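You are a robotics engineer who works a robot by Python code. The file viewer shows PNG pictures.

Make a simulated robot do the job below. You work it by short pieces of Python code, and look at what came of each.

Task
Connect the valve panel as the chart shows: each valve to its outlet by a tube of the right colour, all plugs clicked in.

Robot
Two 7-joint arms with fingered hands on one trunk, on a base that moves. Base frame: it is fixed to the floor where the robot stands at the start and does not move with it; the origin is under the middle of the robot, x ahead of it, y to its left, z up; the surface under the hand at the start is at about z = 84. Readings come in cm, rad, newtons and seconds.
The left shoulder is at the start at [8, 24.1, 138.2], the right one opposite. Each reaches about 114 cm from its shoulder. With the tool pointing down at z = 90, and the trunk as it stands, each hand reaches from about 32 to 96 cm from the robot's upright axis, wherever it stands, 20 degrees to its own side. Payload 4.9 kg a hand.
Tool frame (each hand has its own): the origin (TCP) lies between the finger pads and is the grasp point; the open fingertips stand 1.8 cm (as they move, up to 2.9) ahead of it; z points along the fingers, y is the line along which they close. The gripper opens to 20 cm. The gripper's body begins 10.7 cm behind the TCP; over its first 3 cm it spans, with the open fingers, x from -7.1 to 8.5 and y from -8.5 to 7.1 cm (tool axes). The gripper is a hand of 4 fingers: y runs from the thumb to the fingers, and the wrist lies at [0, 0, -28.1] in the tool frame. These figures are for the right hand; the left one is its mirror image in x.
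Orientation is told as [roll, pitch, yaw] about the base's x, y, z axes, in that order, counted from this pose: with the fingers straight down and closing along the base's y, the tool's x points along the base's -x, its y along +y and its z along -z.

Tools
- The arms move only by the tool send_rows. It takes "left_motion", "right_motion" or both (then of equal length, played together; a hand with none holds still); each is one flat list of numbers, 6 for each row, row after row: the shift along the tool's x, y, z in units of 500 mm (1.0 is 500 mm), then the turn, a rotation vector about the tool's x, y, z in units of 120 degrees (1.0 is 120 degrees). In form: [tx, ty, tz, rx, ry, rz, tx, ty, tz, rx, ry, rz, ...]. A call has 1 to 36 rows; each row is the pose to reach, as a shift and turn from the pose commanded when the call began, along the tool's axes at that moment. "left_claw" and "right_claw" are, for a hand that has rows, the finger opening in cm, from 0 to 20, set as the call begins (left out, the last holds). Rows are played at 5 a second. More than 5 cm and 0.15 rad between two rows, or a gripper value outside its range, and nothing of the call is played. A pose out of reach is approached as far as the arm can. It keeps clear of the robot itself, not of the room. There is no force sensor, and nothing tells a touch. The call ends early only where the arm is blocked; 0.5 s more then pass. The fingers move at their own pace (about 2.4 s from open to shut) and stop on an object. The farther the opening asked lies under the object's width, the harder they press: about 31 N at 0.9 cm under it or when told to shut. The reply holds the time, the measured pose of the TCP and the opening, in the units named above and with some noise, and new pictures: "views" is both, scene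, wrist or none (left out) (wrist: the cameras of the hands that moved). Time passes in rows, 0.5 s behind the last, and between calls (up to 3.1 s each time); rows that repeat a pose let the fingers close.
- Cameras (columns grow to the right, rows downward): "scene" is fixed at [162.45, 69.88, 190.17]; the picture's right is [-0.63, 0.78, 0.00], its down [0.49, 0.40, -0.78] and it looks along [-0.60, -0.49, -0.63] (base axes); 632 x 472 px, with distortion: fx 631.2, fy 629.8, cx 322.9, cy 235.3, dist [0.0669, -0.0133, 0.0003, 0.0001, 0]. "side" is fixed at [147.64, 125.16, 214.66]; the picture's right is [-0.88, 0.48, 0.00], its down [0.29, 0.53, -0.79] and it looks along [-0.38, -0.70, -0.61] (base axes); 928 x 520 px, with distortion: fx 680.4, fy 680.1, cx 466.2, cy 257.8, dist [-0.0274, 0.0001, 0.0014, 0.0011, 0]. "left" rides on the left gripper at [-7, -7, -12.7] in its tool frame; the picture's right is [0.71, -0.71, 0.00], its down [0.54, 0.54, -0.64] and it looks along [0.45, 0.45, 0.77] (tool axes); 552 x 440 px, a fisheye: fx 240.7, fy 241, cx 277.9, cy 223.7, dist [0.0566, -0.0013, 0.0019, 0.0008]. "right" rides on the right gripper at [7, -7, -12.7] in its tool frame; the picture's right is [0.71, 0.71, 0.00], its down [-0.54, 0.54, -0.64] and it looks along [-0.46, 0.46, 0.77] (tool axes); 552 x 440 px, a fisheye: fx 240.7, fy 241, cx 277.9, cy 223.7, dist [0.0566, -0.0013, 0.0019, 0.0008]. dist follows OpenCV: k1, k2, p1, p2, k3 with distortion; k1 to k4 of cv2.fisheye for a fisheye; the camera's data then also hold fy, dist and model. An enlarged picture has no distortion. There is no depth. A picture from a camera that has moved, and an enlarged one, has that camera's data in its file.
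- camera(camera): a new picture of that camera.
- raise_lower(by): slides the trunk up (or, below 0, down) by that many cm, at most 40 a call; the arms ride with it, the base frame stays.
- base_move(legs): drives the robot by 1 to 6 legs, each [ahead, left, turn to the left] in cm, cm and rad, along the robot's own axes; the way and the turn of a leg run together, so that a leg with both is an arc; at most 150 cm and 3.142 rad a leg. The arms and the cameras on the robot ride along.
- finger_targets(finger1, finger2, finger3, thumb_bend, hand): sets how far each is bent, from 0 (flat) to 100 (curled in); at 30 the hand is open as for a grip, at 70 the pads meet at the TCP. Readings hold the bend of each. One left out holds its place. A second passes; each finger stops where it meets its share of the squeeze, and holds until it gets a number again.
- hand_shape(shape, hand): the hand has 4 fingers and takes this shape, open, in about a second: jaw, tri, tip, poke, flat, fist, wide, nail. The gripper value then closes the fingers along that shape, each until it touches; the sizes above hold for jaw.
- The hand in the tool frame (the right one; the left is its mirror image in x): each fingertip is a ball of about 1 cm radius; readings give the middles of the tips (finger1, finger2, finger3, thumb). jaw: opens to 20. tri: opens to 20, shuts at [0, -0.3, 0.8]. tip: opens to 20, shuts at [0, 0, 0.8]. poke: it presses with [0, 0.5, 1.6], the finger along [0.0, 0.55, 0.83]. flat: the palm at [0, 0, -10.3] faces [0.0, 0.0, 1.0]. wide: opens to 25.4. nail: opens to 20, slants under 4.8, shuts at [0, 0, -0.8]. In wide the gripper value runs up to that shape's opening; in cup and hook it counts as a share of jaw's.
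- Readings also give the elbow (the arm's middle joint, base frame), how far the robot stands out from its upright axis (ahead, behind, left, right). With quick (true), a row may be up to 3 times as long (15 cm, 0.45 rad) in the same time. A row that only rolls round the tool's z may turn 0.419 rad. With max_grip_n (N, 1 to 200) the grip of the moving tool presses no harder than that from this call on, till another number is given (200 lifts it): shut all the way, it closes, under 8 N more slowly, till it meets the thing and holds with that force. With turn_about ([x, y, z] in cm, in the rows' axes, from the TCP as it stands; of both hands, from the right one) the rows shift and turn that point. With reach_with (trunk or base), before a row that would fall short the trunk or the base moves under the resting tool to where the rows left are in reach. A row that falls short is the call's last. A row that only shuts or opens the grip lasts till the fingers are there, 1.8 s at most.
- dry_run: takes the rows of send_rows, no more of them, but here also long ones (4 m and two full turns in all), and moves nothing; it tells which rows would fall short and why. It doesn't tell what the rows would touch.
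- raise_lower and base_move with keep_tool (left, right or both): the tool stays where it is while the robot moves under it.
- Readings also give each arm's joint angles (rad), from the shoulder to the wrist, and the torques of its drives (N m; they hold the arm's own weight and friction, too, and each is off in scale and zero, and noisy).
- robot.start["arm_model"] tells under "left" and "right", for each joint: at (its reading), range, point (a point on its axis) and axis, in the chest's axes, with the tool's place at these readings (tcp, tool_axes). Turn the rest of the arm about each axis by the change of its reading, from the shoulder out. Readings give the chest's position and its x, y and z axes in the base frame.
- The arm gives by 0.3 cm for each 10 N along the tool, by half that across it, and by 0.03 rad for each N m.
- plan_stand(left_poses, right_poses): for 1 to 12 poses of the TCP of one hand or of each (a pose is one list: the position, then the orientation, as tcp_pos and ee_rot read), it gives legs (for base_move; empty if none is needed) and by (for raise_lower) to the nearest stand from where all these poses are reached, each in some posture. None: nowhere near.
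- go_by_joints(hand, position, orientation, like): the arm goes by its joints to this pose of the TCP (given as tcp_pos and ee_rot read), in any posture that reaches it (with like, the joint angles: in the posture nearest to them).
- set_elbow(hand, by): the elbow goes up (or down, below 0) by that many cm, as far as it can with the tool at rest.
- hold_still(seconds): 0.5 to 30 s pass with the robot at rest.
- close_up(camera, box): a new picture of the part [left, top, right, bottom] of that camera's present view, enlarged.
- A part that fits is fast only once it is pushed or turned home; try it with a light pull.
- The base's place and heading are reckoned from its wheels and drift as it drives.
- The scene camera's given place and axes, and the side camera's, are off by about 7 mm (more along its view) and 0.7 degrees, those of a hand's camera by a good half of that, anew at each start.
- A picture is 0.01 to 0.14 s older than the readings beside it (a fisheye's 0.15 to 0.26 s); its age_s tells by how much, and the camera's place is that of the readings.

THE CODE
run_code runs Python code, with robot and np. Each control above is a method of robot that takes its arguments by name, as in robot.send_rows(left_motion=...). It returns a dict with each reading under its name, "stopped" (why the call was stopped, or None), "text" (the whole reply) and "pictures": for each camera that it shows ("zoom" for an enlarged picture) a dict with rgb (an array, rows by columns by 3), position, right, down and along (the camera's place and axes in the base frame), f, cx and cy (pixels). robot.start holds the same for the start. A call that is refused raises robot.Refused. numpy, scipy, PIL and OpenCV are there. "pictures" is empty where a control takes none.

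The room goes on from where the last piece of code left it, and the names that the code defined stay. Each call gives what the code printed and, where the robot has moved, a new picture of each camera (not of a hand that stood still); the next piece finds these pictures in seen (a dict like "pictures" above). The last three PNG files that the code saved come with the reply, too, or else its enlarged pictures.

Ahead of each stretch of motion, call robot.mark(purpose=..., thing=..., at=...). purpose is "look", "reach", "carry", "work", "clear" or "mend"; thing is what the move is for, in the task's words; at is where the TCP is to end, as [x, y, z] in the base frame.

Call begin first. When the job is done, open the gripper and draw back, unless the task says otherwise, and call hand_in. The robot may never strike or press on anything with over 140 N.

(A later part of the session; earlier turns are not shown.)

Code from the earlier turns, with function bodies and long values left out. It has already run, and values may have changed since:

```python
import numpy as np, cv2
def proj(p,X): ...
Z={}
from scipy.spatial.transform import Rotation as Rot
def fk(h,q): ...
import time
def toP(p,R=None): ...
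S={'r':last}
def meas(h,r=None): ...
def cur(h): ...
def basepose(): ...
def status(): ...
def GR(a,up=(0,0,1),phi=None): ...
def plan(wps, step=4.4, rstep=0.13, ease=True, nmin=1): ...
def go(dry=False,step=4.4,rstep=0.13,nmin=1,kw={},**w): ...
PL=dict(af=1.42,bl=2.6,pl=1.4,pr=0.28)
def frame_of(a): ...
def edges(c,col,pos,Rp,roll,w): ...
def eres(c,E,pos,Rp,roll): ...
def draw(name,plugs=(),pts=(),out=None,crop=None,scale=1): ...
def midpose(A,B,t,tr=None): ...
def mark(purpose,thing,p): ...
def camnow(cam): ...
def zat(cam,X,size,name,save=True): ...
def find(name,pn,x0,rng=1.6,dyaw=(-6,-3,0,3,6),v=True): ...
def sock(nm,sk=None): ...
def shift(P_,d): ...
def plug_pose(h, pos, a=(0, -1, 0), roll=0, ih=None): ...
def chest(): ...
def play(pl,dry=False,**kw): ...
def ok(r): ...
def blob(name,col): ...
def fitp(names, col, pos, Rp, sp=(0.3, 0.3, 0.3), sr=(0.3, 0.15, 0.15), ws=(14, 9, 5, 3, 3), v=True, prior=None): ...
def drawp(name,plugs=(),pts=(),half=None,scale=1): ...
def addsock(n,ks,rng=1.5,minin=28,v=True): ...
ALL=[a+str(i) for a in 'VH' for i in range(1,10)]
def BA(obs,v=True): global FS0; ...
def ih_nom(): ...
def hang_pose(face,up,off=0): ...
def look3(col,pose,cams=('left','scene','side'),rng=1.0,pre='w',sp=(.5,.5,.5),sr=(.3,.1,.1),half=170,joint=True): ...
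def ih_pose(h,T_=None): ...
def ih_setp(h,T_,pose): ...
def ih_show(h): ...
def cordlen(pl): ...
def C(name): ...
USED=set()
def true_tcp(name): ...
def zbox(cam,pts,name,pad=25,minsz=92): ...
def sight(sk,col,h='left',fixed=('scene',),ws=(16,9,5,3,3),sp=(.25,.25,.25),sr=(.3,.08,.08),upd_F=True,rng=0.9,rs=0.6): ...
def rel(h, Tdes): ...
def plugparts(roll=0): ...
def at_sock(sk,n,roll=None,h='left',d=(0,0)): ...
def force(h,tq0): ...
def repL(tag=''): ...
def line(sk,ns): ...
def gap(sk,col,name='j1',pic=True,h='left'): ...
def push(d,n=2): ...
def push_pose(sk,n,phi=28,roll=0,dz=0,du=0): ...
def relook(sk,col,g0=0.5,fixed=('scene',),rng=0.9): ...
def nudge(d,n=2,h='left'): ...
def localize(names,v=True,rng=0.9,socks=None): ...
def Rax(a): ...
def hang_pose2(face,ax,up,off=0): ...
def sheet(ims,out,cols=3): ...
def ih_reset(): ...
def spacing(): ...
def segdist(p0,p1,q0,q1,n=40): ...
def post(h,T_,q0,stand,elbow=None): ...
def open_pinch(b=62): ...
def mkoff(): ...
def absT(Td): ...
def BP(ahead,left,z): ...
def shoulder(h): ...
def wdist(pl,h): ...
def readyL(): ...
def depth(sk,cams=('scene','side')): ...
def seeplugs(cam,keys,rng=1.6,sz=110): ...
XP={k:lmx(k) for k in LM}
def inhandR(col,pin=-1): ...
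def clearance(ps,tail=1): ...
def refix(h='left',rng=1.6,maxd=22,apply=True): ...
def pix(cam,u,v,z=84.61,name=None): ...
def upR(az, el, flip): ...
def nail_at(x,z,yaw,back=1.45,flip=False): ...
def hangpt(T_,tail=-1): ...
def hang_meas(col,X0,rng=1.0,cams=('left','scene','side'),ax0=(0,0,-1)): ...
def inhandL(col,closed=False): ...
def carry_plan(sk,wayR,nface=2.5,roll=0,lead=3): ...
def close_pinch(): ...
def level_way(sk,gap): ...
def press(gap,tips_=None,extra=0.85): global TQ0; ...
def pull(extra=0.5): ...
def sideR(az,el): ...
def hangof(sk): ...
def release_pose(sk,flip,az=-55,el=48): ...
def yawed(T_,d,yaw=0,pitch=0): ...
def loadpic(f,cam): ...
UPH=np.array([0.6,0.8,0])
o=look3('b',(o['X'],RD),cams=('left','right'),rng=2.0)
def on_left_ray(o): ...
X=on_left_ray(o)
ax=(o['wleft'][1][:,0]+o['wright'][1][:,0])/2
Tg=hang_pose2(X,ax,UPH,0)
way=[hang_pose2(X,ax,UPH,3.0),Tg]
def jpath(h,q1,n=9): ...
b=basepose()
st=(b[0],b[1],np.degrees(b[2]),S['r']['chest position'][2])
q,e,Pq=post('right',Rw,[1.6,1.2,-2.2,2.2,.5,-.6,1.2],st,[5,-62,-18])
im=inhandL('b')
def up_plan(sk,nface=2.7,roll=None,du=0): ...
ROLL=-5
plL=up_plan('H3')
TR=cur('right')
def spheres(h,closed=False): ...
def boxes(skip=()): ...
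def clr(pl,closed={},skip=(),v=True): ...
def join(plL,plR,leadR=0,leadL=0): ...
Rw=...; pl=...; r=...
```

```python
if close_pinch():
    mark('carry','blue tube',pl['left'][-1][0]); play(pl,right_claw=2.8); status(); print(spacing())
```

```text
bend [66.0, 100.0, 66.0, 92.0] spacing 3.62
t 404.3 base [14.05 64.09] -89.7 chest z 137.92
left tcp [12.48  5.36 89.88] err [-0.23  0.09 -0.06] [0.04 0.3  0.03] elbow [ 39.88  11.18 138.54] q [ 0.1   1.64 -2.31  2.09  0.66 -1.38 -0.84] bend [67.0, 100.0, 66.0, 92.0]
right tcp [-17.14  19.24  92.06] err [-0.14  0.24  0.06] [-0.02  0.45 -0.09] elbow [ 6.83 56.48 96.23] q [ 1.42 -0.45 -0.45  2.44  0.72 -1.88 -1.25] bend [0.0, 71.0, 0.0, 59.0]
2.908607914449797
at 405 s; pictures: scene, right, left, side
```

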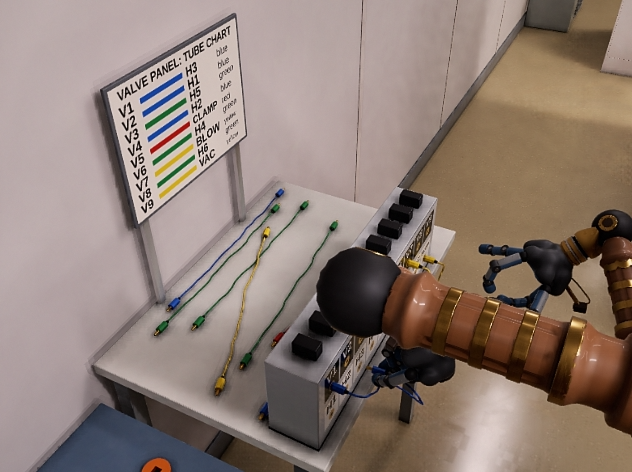

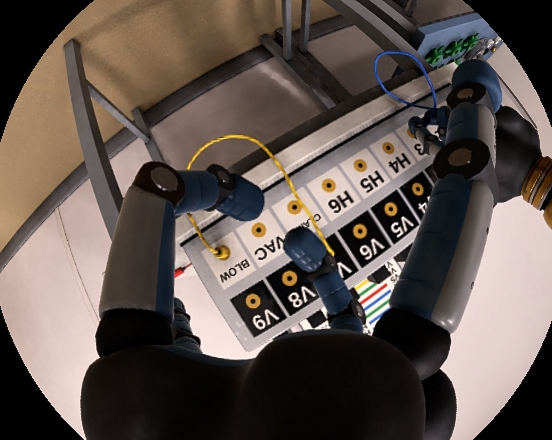

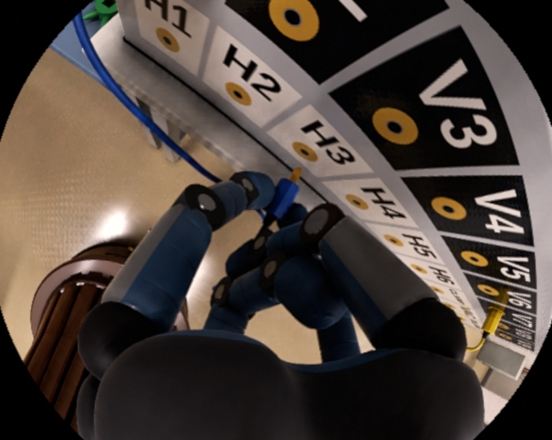

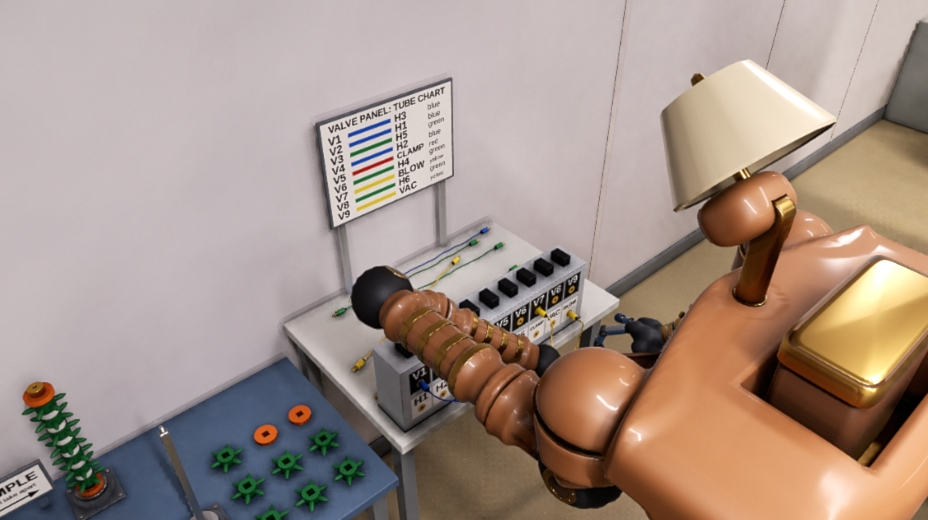

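```python
f1=sight('H3','b'); print(S['r']['left_fingertips']); TQ0=np.array(S['r']['left_joint torques']); mkoff(); print(S['off'][0])
```

```text
left [('H3', 60), ('V2', 60), ('V3', 60), ('V4', 55), ('V5', 34), ('H2', 43)] shift [-0.09 -0.08  0.18] rot [ 0.05 -0.04  0.05] res 0.3
scene [('V2', 59), ('H2', 30), ('H3', 60), ('H4', 43)] shift [-0.01 -0.02  0.01] rot [ 0. -0. -0.] res 0.7
['i1', 'iscene'] [12.4   2.73 89.35] axis [ 0.1  -0.99  0.08] d [-0.05 -0.    0.18] [ 0.6 -4.3  5.8] ['142/210', '56/121']
left face from pinch (ax,left,up) [ 1.95 -0.    0.  ] axis left/up deg [5.8 4.3]
tip - socket (u,n,z) [-0.25  1.3   0.41] face [-0.39  2.73  0.29] axis err deg (u,z) [5.5 4.8]
[[-1.27, -0.06, 1.03], [-0.03, -2.33, -7.94], [1.63, 0.04, 1.23], [-0.01, 2.8, -3.38]]
[-0.14 -0.11  0.17]
at 405 s; pictures: a.png
```

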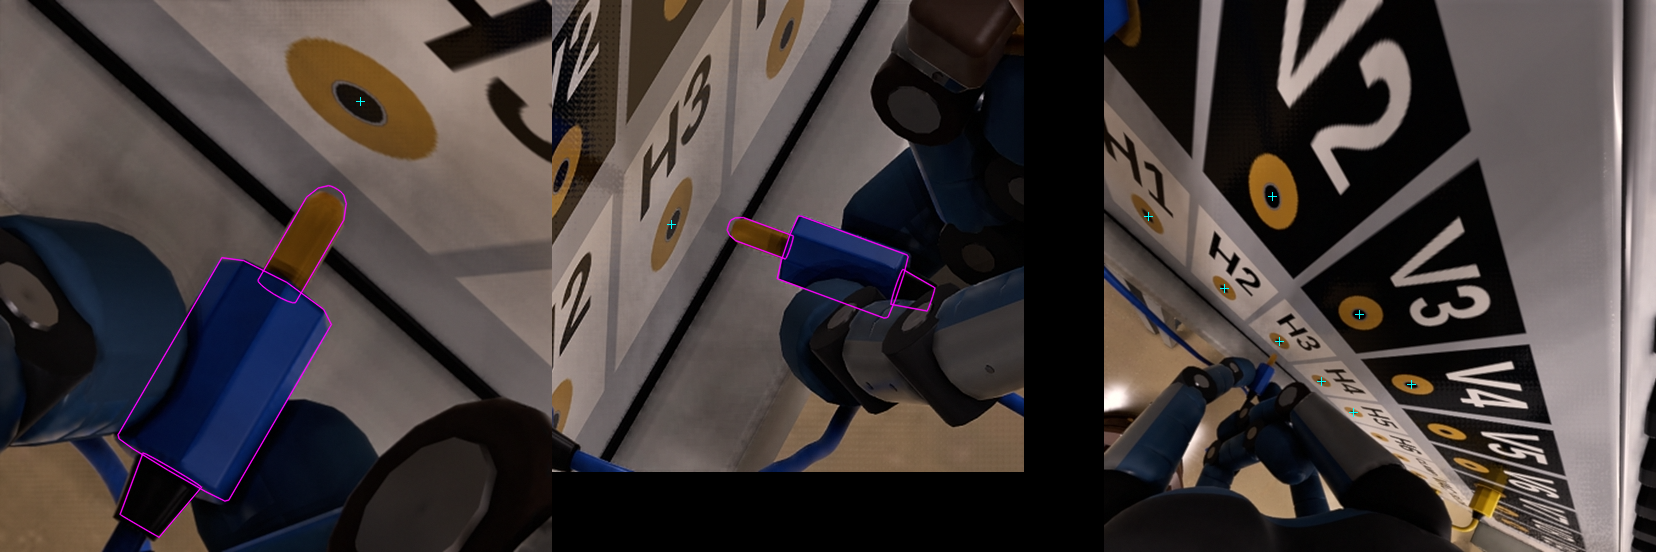

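```python
AXS=np.array([0,-1,0.0])
def at_sock(sk,n,roll=None,h='left',d=(0,0)):
    a=AXS/np.linalg.norm(AXS); tip=sock(sk)+[d[0],n-PL['pl'],d[1]]; return plug_pose(h,tip-a*PL['pl'],a=a,roll=ROLL if roll is None else roll)
AXS=np.array([0,-1,0.035])
mark('work','blue tube',at_sock('H3',0.4)[0])
clr({'left':[at_sock('H3',0.35)]},{'left':True})
go(left=[rel('left',at_sock('H3',2.1))],nmin=2); status()
```

```text
left panel 0.8 (row 0, at [ 0.  -4.5 -5. ]); blocks 3.6 (row 0, at [ -7.   -7.  -12.7]); table 4.0 (row 0, at [1.5 0.  0.9])
t 405.4 base [14.05 64.09] -89.7 chest z 138.28
left tcp [13.24  4.73 89.82] err [-0.09  0.14  0.1 ] [-0.05 -0.18  0.19] elbow [ 43.71  11.38 138.02] q [ 0.18  1.63 -2.29  2.1   0.63 -1.31 -0.99] bend [67.0, 100.0, 66.0, 93.0]
right tcp [-17.12  19.23  92.08] err [-0.12  0.23  0.08] [-0.02  0.45 -0.09] elbow [ 6.78 56.71 96.52] q [ 1.42 -0.46 -0.44  2.43  0.72 -1.88 -1.26] bend [0.0, 71.0, 0.0, 59.0]
at 406 s; pictures: scene, left, side
```

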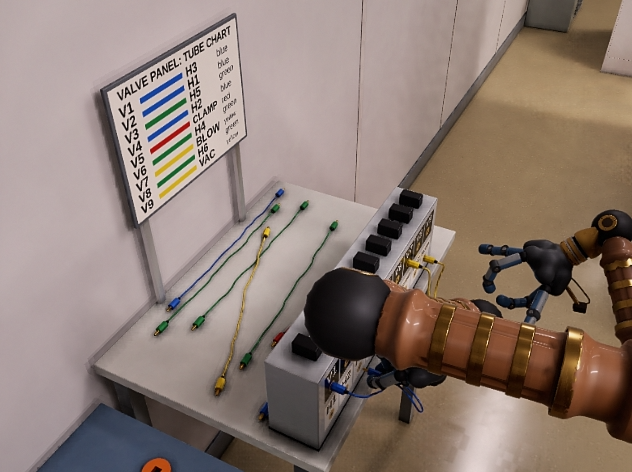

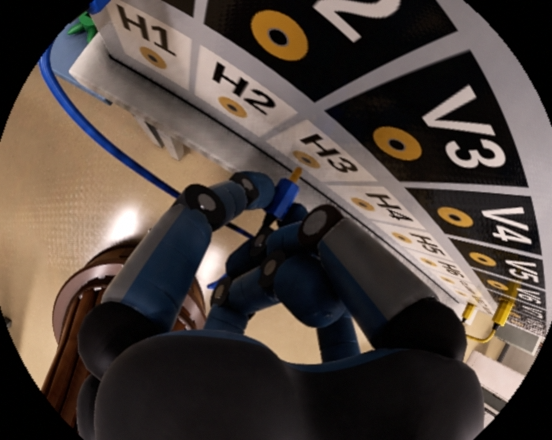

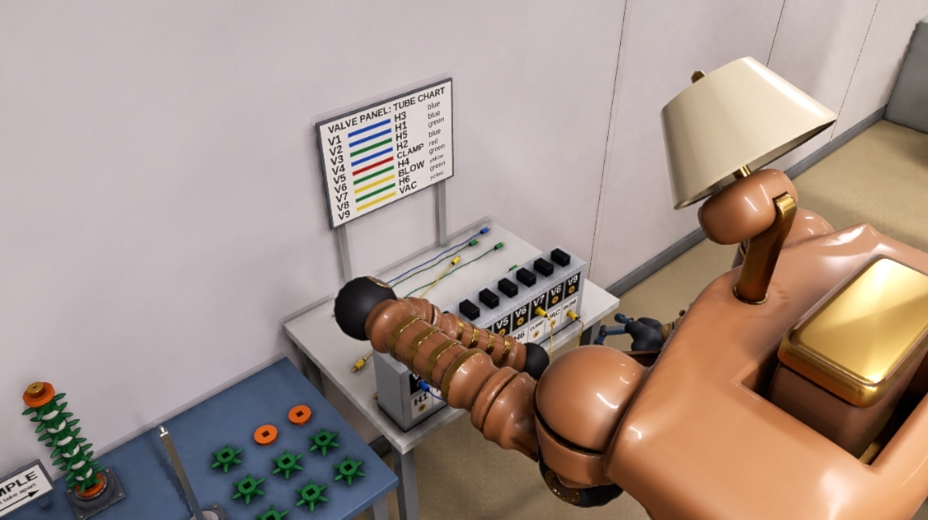

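```python
f1=sight('H3','b'); print(S['r']['left_fingertips']); TQ0=np.array(S['r']['left_joint torques']); mkoff(); print(S['off'][0])
```

```text
left [('H3', 60), ('V2', 60), ('V3', 60), ('V4', 53)] shift [-0.23  0.05  0.28] rot [ 0.06 -0.03  0.06] res 0.3
scene [('V2', 33), ('H2', 31), ('H3', 37)] shift [-0.   -0.01  0.01] rot [ 0. -0.  0.] res 0.3
['i1', 'iscene'] [12.92  2.19 89.03] axis [-0.03 -1.   -0.05] d [-0.06  0.01  0.01] [ 0.6  4.6 -2.4] ['149/207', '78/111']
left face from pinch (ax,left,up) [ 1.89 -0.    0.01] axis left/up deg [ 3.4 -0.3]
tip - socket (u,n,z) [ 0.09  0.75 -0.1 ] face [ 0.13  2.19 -0.03] axis err deg (u,z) [-1.8 -2.7]
[[-1.27, -0.06, 1.03], [-0.03, -2.33, -7.94], [1.63, 0.04, 1.23], [-0.02, 2.65, -3.45]]
[-0.16 -0.12  0.01]
at 406 s; pictures: a.png
```

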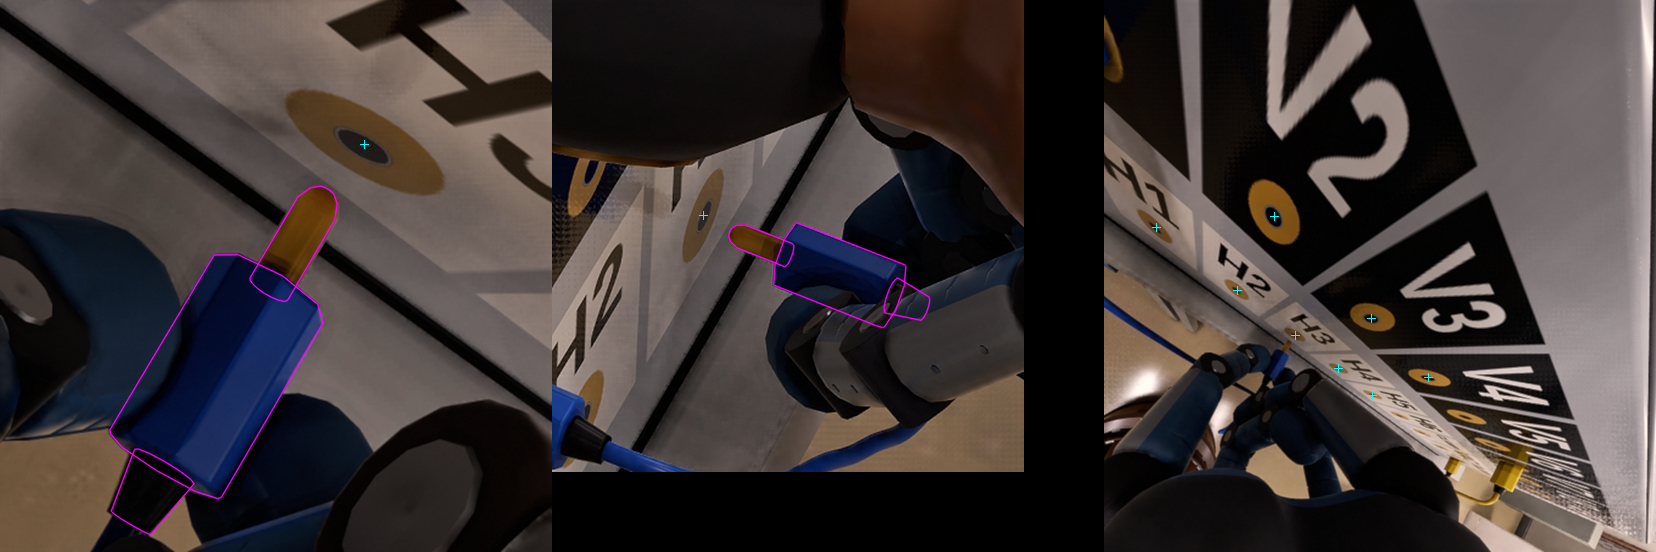

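```python
AXS=np.array([-0.01,-1,-0.01]); play({'left':line('H3',[1.85,1.55,1.25,0.95,0.65,0.35])}); repL('in')
```

```text
in err [0.15 0.34 0.  ] F on plug [ 0. -5.  0.] tips [-1.28  0.3   0.99  1.6   0.19  1.23]
at 408 s; pictures: scene, left, side
```

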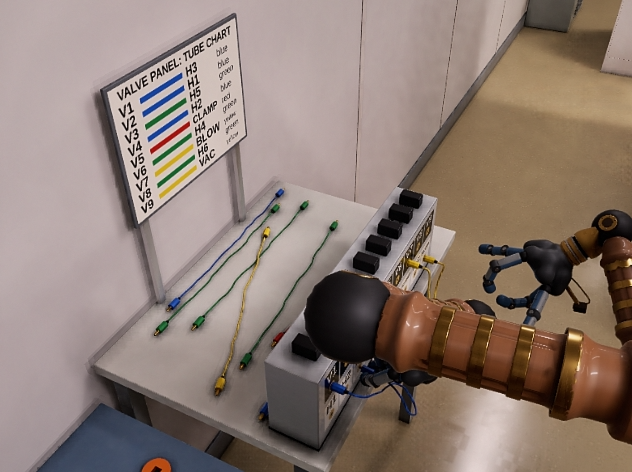

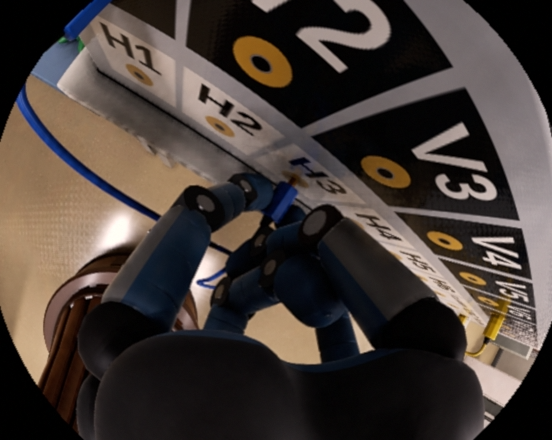

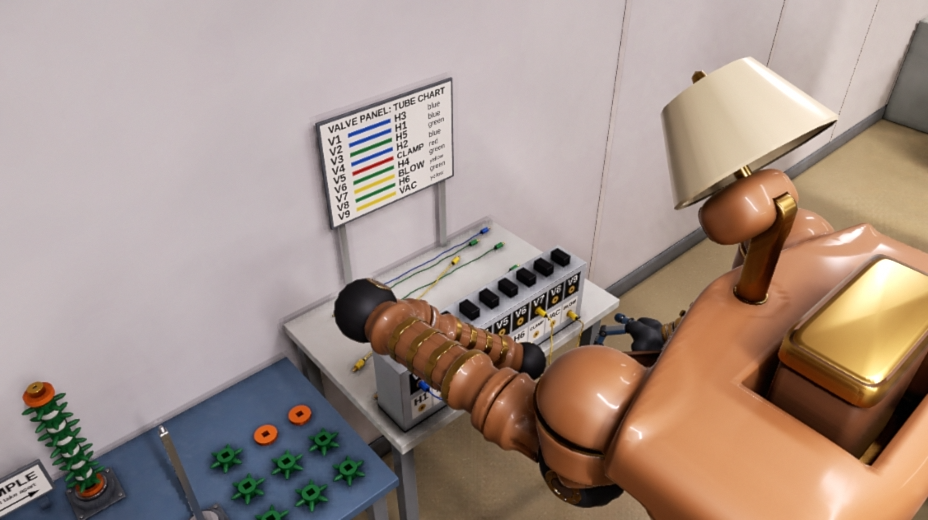

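```python
ims=relook('H3','b'); sheet(ims,'a',2); repL()
pl=plan({'left':level_way('H3',0.6)},rstep=0.14); clr(pl); r=play(pl,dry=True)
```

```text
gap 0.69 axis(u,z) [-1.2  3.9] 137 tips [ 1.58  2.48 -0.1  -1.29  2.47 -0.46]
 err [0.15 0.34 0.  ] F on plug [ 0. -5.  0.] tips [-1.28  0.3   0.99  1.6   0.19  1.23]
left panel 1.0 (row 0, at [-4.   0.   0.9]); table 3.5 (row 2, at [4.  0.  0.9]); V1 4.4 (row 0, at [-7.3  0.  -4.5])
rows 8 every row is in reach
at 408 s; pictures: scene, side, a.png
```

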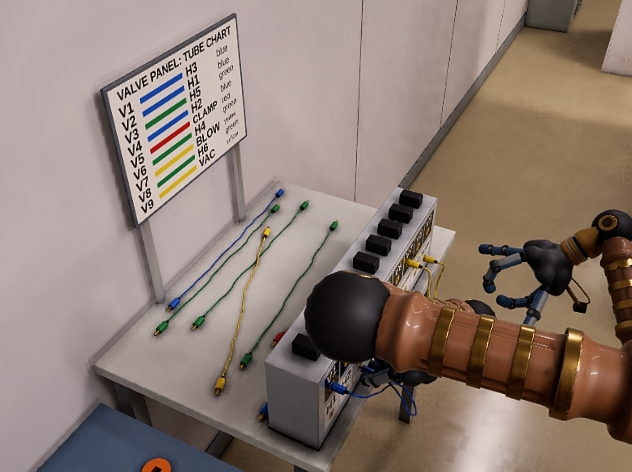

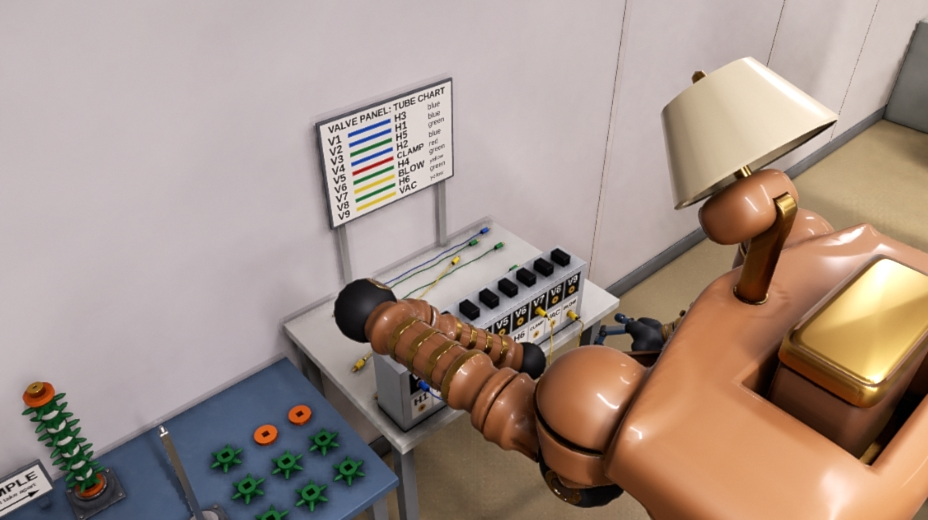

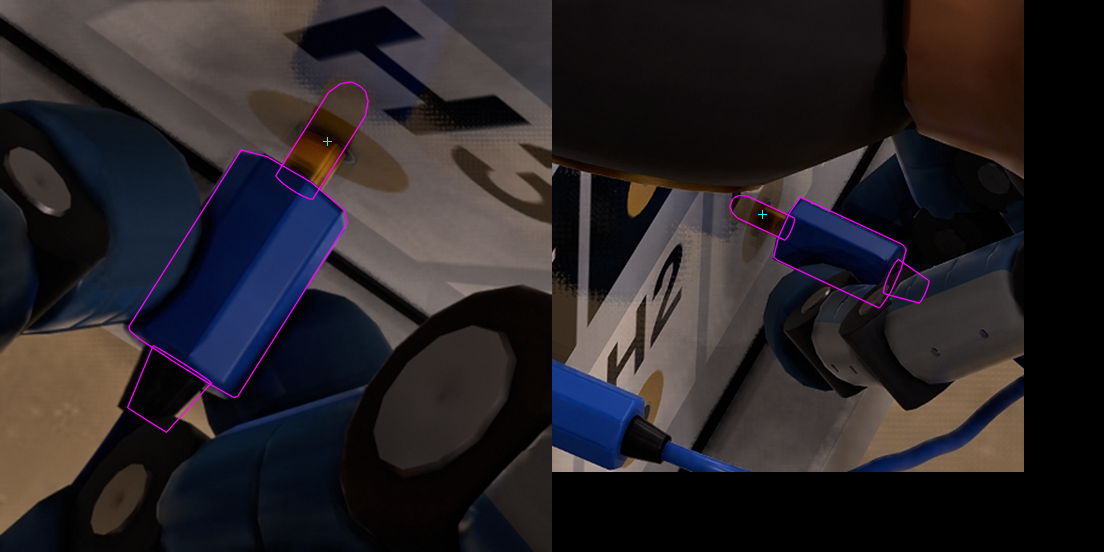

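```python
open_pinch(63); play(pl); status()
```

```text
bend [63.0, 100.0, 63.0, 92.0] spacing 5.27
t 411.3 base [14.04 64.09] -89.7 chest z 138.33
left tcp [13.04  3.7  88.95] err [ 0.09 -0.07  0.01] [ 0.25 -0.08  0.14] elbow [ 44.08  18.25 114.72] q [ 0.22  1.08 -2.41  1.83 -0.49 -1.96 -0.95] bend [63.0, 100.0, 63.0, 92.0]
right tcp [-17.18  19.21  92.02] err [-0.18  0.21  0.02] [-0.02  0.45 -0.09] elbow [ 6.66 56.86 96.47] q [ 1.42 -0.46 -0.45  2.43  0.72 -1.87 -1.26] bend [0.0, 71.0, 0.0, 59.0]
at 412 s; pictures: scene, left, side
```

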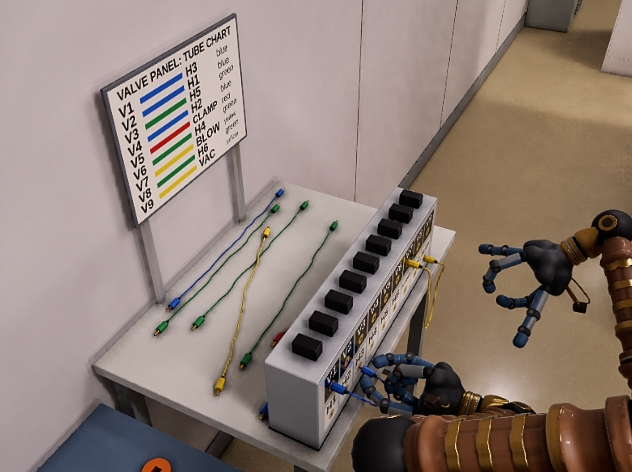

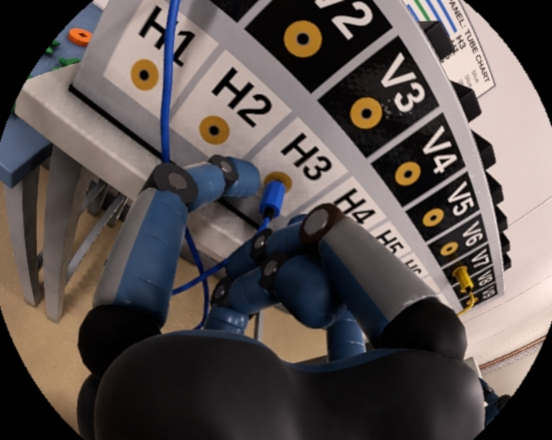

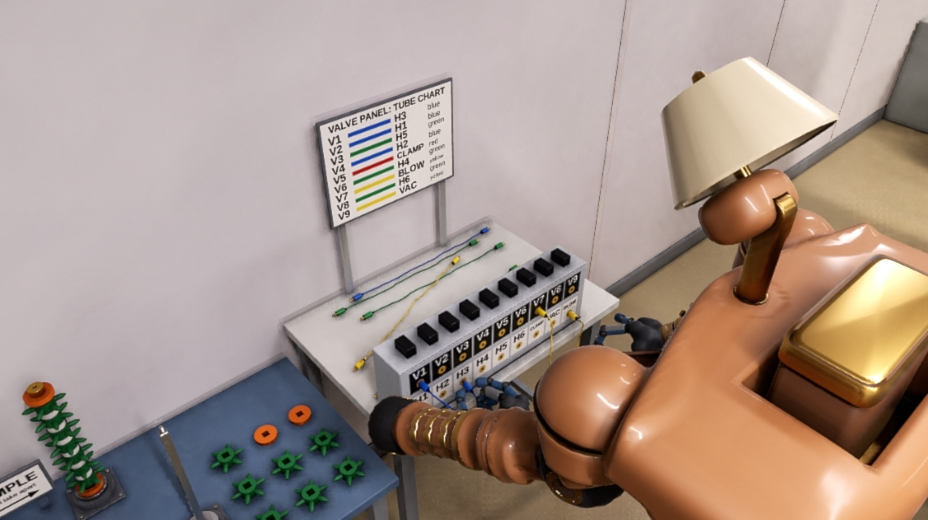

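```python
ims=relook('H3','b'); sheet(ims,'b',2)
t=S['tips'].mean(0); print(t)
if abs(t[0])<0.25 and -0.45<t[2]<0.15 and 1.6<t[1]-S['gap']<2.3 and 0.3<S['gap']<0.85: press(S['gap'])
```

```text
gap 0.36 axis(u,z) [-4.9  5.6] 120 tips [ 2.68  2.9  -0.02 -2.64  3.09  0.  ]
[ 0.02  2.99 -0.01]
at 418 s; pictures: b.png
```

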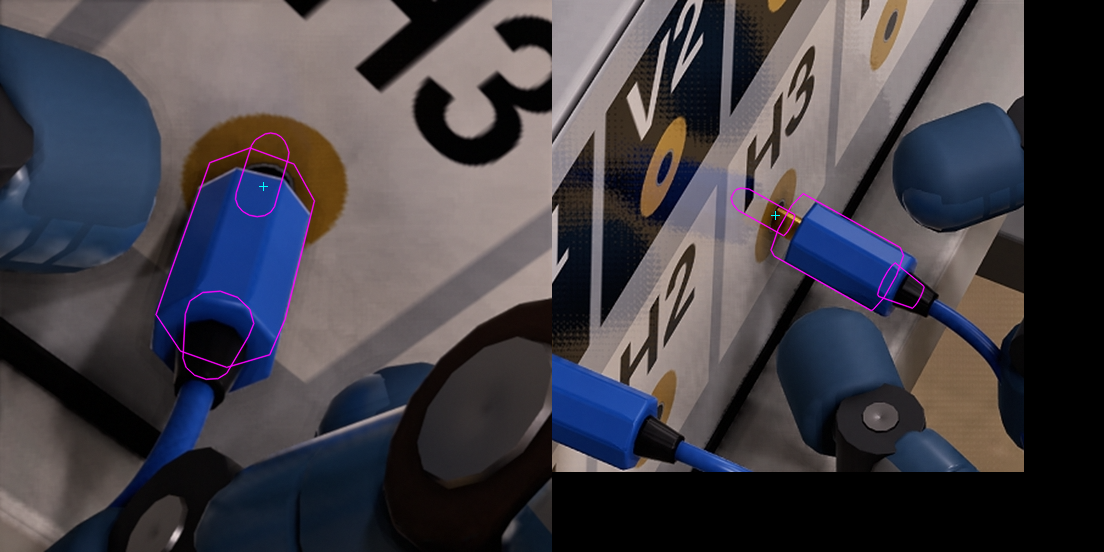

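```python
def relook(sk,col,fixed=('scene',),rng=0.9,gs=(0.0,0.3,0.6,0.85)):
    s0=sock(sk); cn=camnow('left')
    near=[k for k in ALL if k not in USED and k!=sk and np.linalg.norm(sock(k)-s0)<14 and np.linalg.norm(proj(cn,sock(k))[0]-[278,224])<265]
    zat('left',s0+[0,2,0],92,'i1',0); zbox('left',[sock(k) for k in near]+[s0],'i1w'); res=localize(['i1','i1w'],socks=near,v=False,rng=rng) if near else None
    S['Tt']=Tt=true_tcp('i1'); ns=['i1']
    if res is None:
        pm,Rm_=toP(*meas('left')); Z['i1']['dl']=np.r_[np.stack([C('i1')[k] for k in('right','down','along')])@S['off'][0],0,0,0]; S['Tt']=Tt=true_tcp('i1'); print('using old offset',Tt[0]-pm)
    for c in fixed:
        zat(c,s0+[0,1.5,0],{'scene':70,'side':100}[c],'i'+c,0); ns.append('i'+c)
    best=None
    for g in gs:
      for tu,tz in ((0,0),(0,0.07),(0.07,0.07),(-0.07,0.07)) if g>0.2 else ((0,0),):
        for ro in (0,22):
            a=np.array([tu,-1,tz]); a/=np.linalg.norm(a); R0_=frame_of(a)@Rot.from_euler('x',np.radians(ro)).as_matrix()
            p,R_=fitp(ns,col,s0-a*g,R0_,sp=(.3,.06,.06),sr=(.4,.08,.08),ws=(7,4,3),v=False); sc=0
            for n in ns:
                E=edges(C(n),col,p,R_,0,3)[0]; sc+=(np.abs(eres(C(n),E,p,R_,0))<1.3).sum() if len(E) else 0
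            if best is None or sc>best[0]: best=(sc,p,R_)
    t=np.array(S['r']['left_fingertips'])[[0,2]]@Tt[1].T+Tt[0]-s0
    S['ctr']=best[1]-best[2][:,0]*1.8-s0
    print('gap %.2f'%best[1][1],'axis(u,z)',np.degrees(best[2][[0,2],0]).round(1),best[0],'grip point',S['ctr'],'tips',t.ravel()); S['gap']=best[1][1]; S['tips']=t
    return [drawp(n,[best[1:]],[s0],half=236 if n!='i1' else None) for n in ns]
import time; t0=time.time(); ims=relook('H3','b'); sheet(ims,'a',2); print(time.time()-t0)
```

```text
Traceback (most recent call last):
  File "code187", line 23, in <module>
    import time; t0=time.time(); ims=relook('H3','b'); sheet(ims,'a',2); print(time.time()-t0)
                                     ~~~~~~^^^^^^^^^^
  File "code187", line 14, in relook
    a=np.array([tu,-1,tz]); a/=np.linalg.norm(a); R0_=frame_of(a)@Rot.from_euler('x',np.radians(ro)).as_matrix()
                            ^^^^^^^^^^^^^^^^^^^^
numpy._core._exceptions._UFuncOutputCastingError: Cannot cast ufunc 'divide' output from dtype('float64') to dtype('int64') with casting rule 'same_kind'
at 422 s; pictures: 630_zoom.png, 631_zoom.png, 632_zoom.png
```

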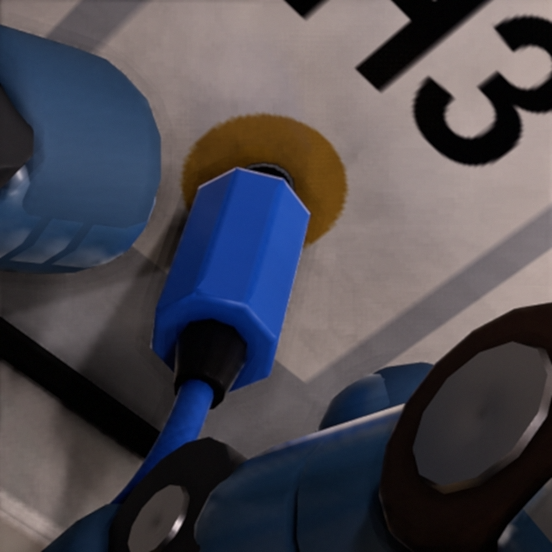

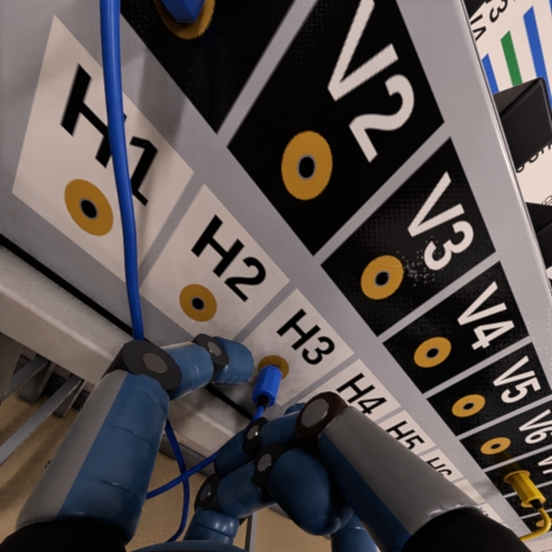

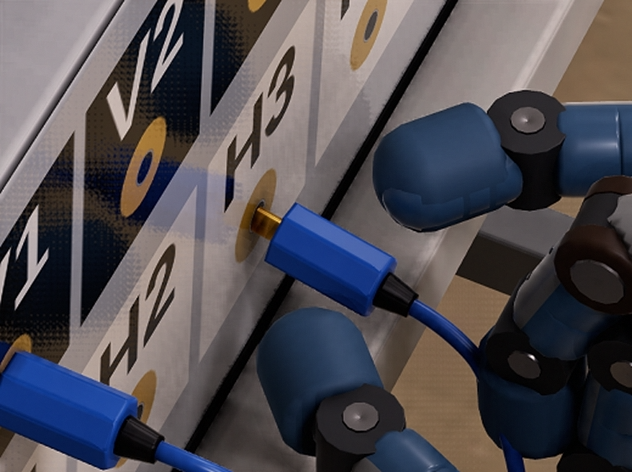

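```python
def relook(sk,col,fixed=('scene',),rng=0.9,gs=(0.0,0.3,0.6,0.85)):
    s0=sock(sk); cn=camnow('left')
    near=[k for k in ALL if k not in USED and k!=sk and np.linalg.norm(sock(k)-s0)<14 and np.linalg.norm(proj(cn,sock(k))[0]-[278,224])<265]
    zat('left',s0+[0,2,0],92,'i1',0); zbox('left',[sock(k) for k in near]+[s0],'i1w'); res=localize(['i1','i1w'],socks=near,v=False,rng=rng) if near else None
    S['Tt']=Tt=true_tcp('i1'); ns=['i1']
    if res is None:
        pm,Rm_=toP(*meas('left')); Z['i1']['dl']=np.r_[np.stack([C('i1')[k] for k in('right','down','along')])@S['off'][0],0,0,0]; S['Tt']=Tt=true_tcp('i1'); print('using old offset',Tt[0]-pm)
    for c in fixed:
        zat(c,s0+[0,1.5,0],{'scene':70,'side':100}[c],'i'+c,0); ns.append('i'+c)
    best=None
    for g in gs:
      for tu,tz in ((0,0.04),(0.07,0.07),(-0.07,0.07)) if g>0.5 else ((0,0),):
        for ro in (0,22):
            a=np.array([tu,-1.0,tz]); a/=np.linalg.norm(a); R0_=frame_of(a)@Rot.from_euler('x',np.radians(ro)).as_matrix()
            p,R_=fitp(ns,col,s0-a*g,R0_,sp=(.3,.06,.06),sr=(.4,.08,.08),ws=(7,4,3),v=False); sc=0
            for n in ns:
                E=edges(C(n),col,p,R_,0,3)[0]; sc+=(np.abs(eres(C(n),E,p,R_,0))<1.3).sum() if len(E) else 0
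            if best is None or sc>best[0]: best=(sc,p,R_)
    t=np.array(S['r']['left_fingertips'])[[0,2]]@Tt[1].T+Tt[0]-s0
    S['ctr']=best[1]-best[2][:,0]*1.8-s0
    print('gap %.2f'%best[1][1],'axis(u,z)',np.degrees(best[2][[0,2],0]).round(1),best[0],'grip point',S['ctr'],'tips',t.ravel()); S['gap']=best[1][1]; S['tips']=t
    return [drawp(n,[best[1:]],[s0],half=236 if n!='i1' else None) for n in ns]
t0=time.time(); ims=relook('H3','b'); sheet(ims,'a',2); print(time.time()-t0)
```

```text
gap 0.72 axis(u,z) [-3.3  7.6] 198 grip point [ 0.21  2.5  -0.33] tips [ 2.69  2.9  -0.02 -2.63  3.09  0.  ]
13.346322059631348
at 422 s; pictures: a.png
```

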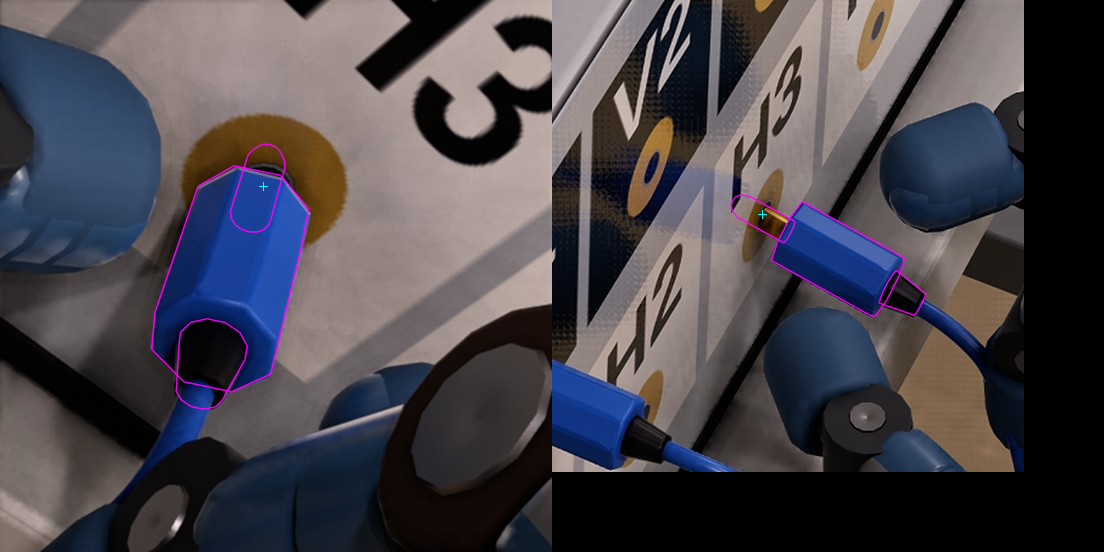

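```python
def centre_and_press(extra=0.85):
    t=S['tips'].mean(0); d=S['ctr']+[0,0.15,0.03]-t; d[0]*=0.5
    if abs(d[0])>0.15 or abs(d[1])>0.3 or abs(d[2])>0.18: nudge(d,1); t=t+d; print('centred by',d)
    press(S['gap'],t,extra)
centre_and_press(0.85)
```

```text
centred by [ 0.09 -0.35 -0.3 ]
rows 5 every row is in reach
bend [66.0, 100.0, 66.0, 93.0] spacing 3.10
push err [ 0.06  0.31 -0.02] F on plug [-1. -5.  0.] tips [-1.14  0.1   0.78  1.19 -0.11  1.09]
e0 [0.06 0.15 0.03] spacing 2.36
at 428 s; pictures: scene, left, side
```

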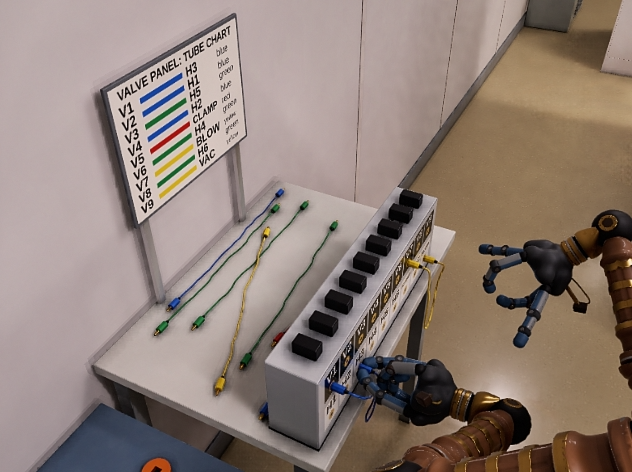

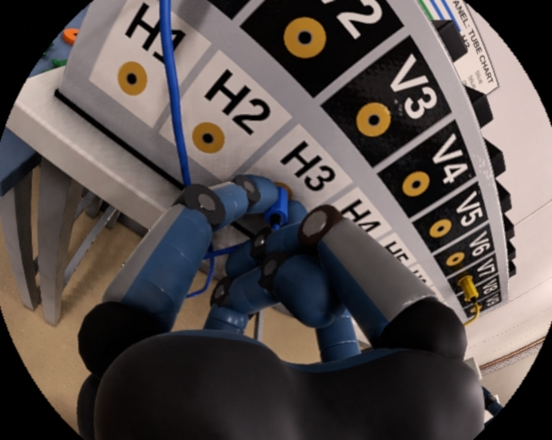

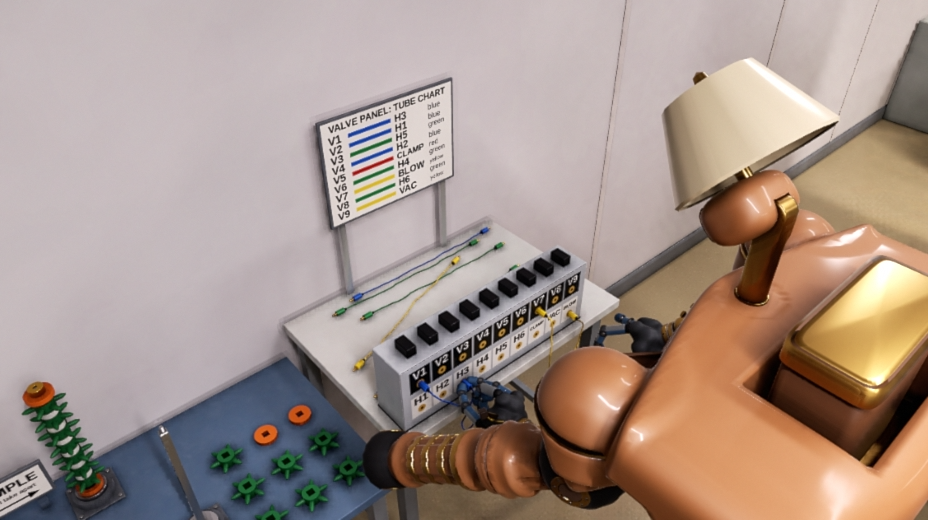

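```python
ims=relook('H3','b',gs=(0,0.3)); repL(); sheet(ims+depth('H3',('scene',)),'a',3)
```

```text
gap 0.03 axis(u,z) [1.1 0.9] 119 grip point [-0.04  1.83 -0.  ] tips [ 1.16  1.44 -0.15 -1.17  1.12  0.04]
 err [ 0.06  0.31 -0.02] F on plug [-1. -5.  0.] tips [-1.14  0.1   0.78  1.19 -0.11  1.09]
H3 ['scene gap 0.04 ax [ 0.5 -0.1] n41']
at 428 s; pictures: a.png
```

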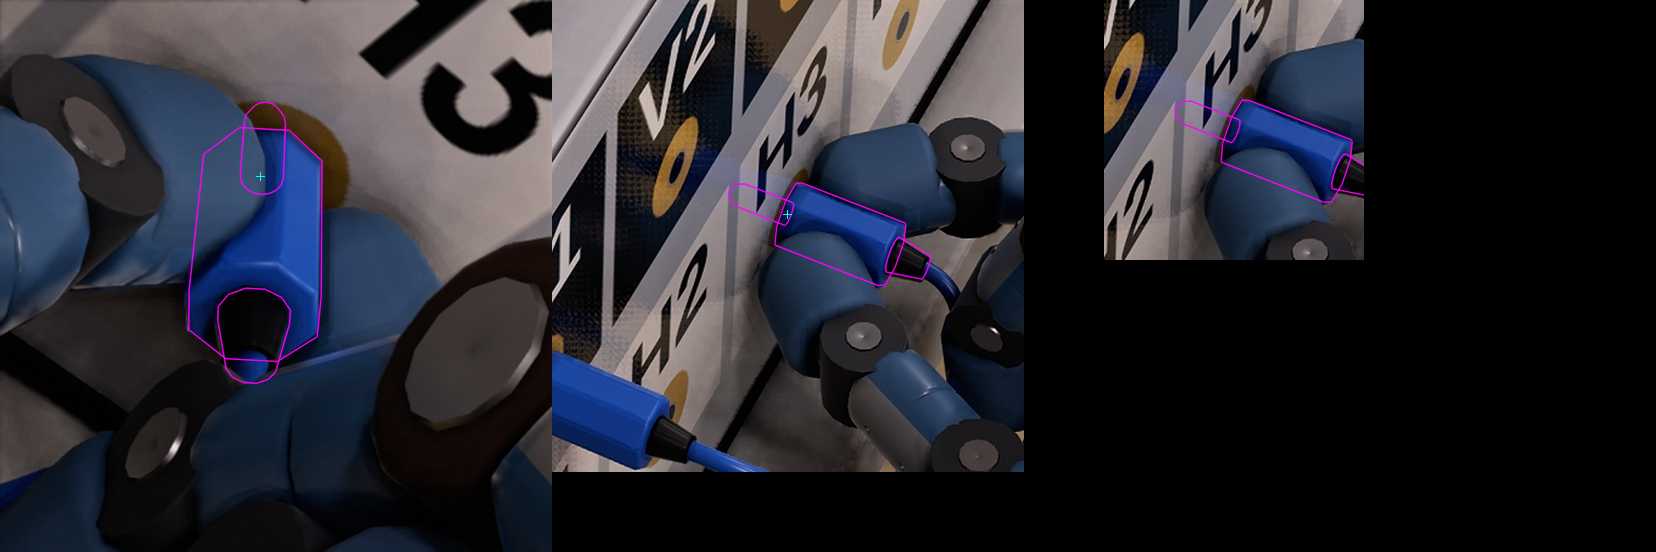

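```python
pull(0.5)
```

```text
pull 0.66 err [ 0.12 -0.19  0.01] F on plug [-1. 10.  1.] tips [-1.06  0.13  0.82  1.3  -0.02  1.1 ]
spacing 2.38
at 430 s; pictures: scene, side
```

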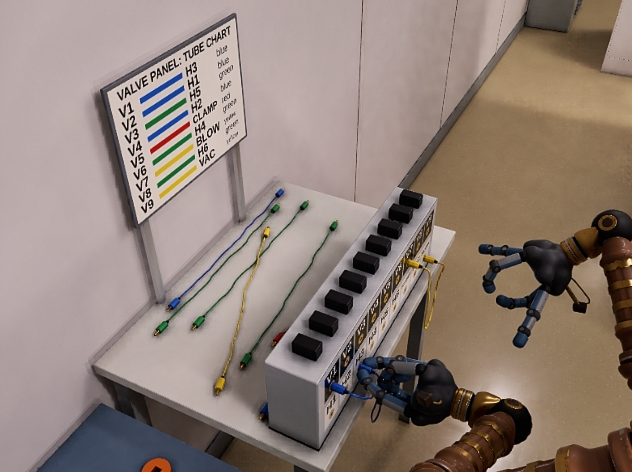

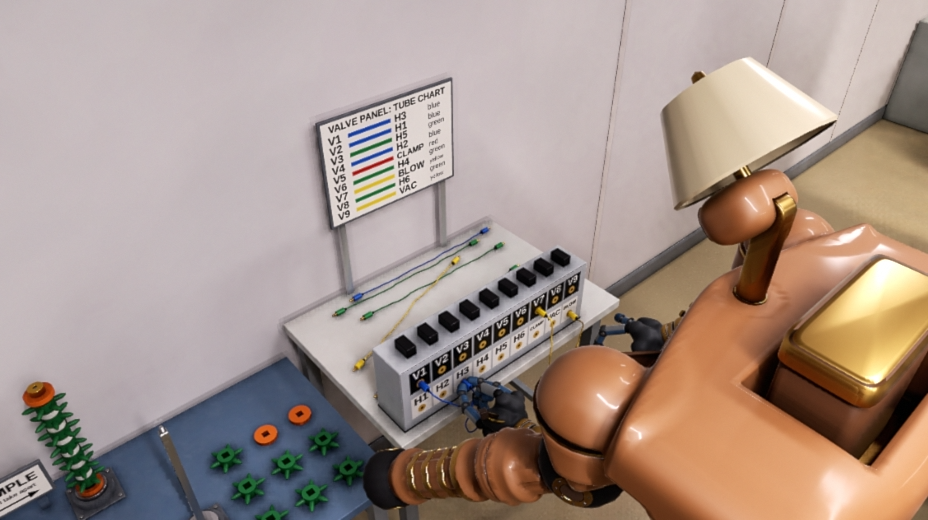

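```python
ims=depth('H3',('scene',))
def remeasure(keys):
    ims=[]
    for k in keys:
        x_=XP[k]; ns=[]
        for cam,sz in (('scene',70),('side',90)):
            zat(cam,x_[:3],sz,'t'+cam,0); 
        xa=find('tscene',k,x_); xb=find('tside',k,x_)
        ims+=[draw('tscene',[xa],crop=(xa[:3],120)),draw('tside',[xb],crop=(xb[:3],120))]; RM[k]=(xa,xb)
    return ims
RM={}
ims+=remeasure(['g3R','g3L','g2R','y2L']); sheet(ims,'a',5)
```

```text
H3 ['scene gap 0.03 ax [0.3 0.1] n43']
g3R ['tscene'] g [-33.26 -28.27  84.61] yaw -175.2 pitch -0.0 roll -0 ['60/63']
g3R ['tside'] g [-33.18 -28.26  84.61] yaw -174.4 pitch 0.0 roll -0 ['40/77']
g3L ['tscene'] g [ 20.23 -23.89  84.61] yaw 4.6 pitch 0.0 roll 0 ['96/98']
g3L ['tside'] g [ 21.7  -25.54  84.61] yaw -1.0 pitch 0.0 roll 0 ['0/100']
g2R ['tscene'] g [-37.91 -40.01  84.61] yaw -178.9 pitch 0.0 roll -0 ['58/68']
g2R ['tside'] g [-37.85 -40.01  84.61] yaw -178.7 pitch 0.0 roll 0 ['66/73']
y2L ['tscene'] y [ 28.13 -24.8   84.61] yaw 19.0 pitch -0.0 roll 0 ['97/102']
y2L ['tside'] y [ 28.11 -24.83  84.61] yaw 18.7 pitch -0.0 roll -0 ['93/95']
at 430 s; pictures: a.png
```

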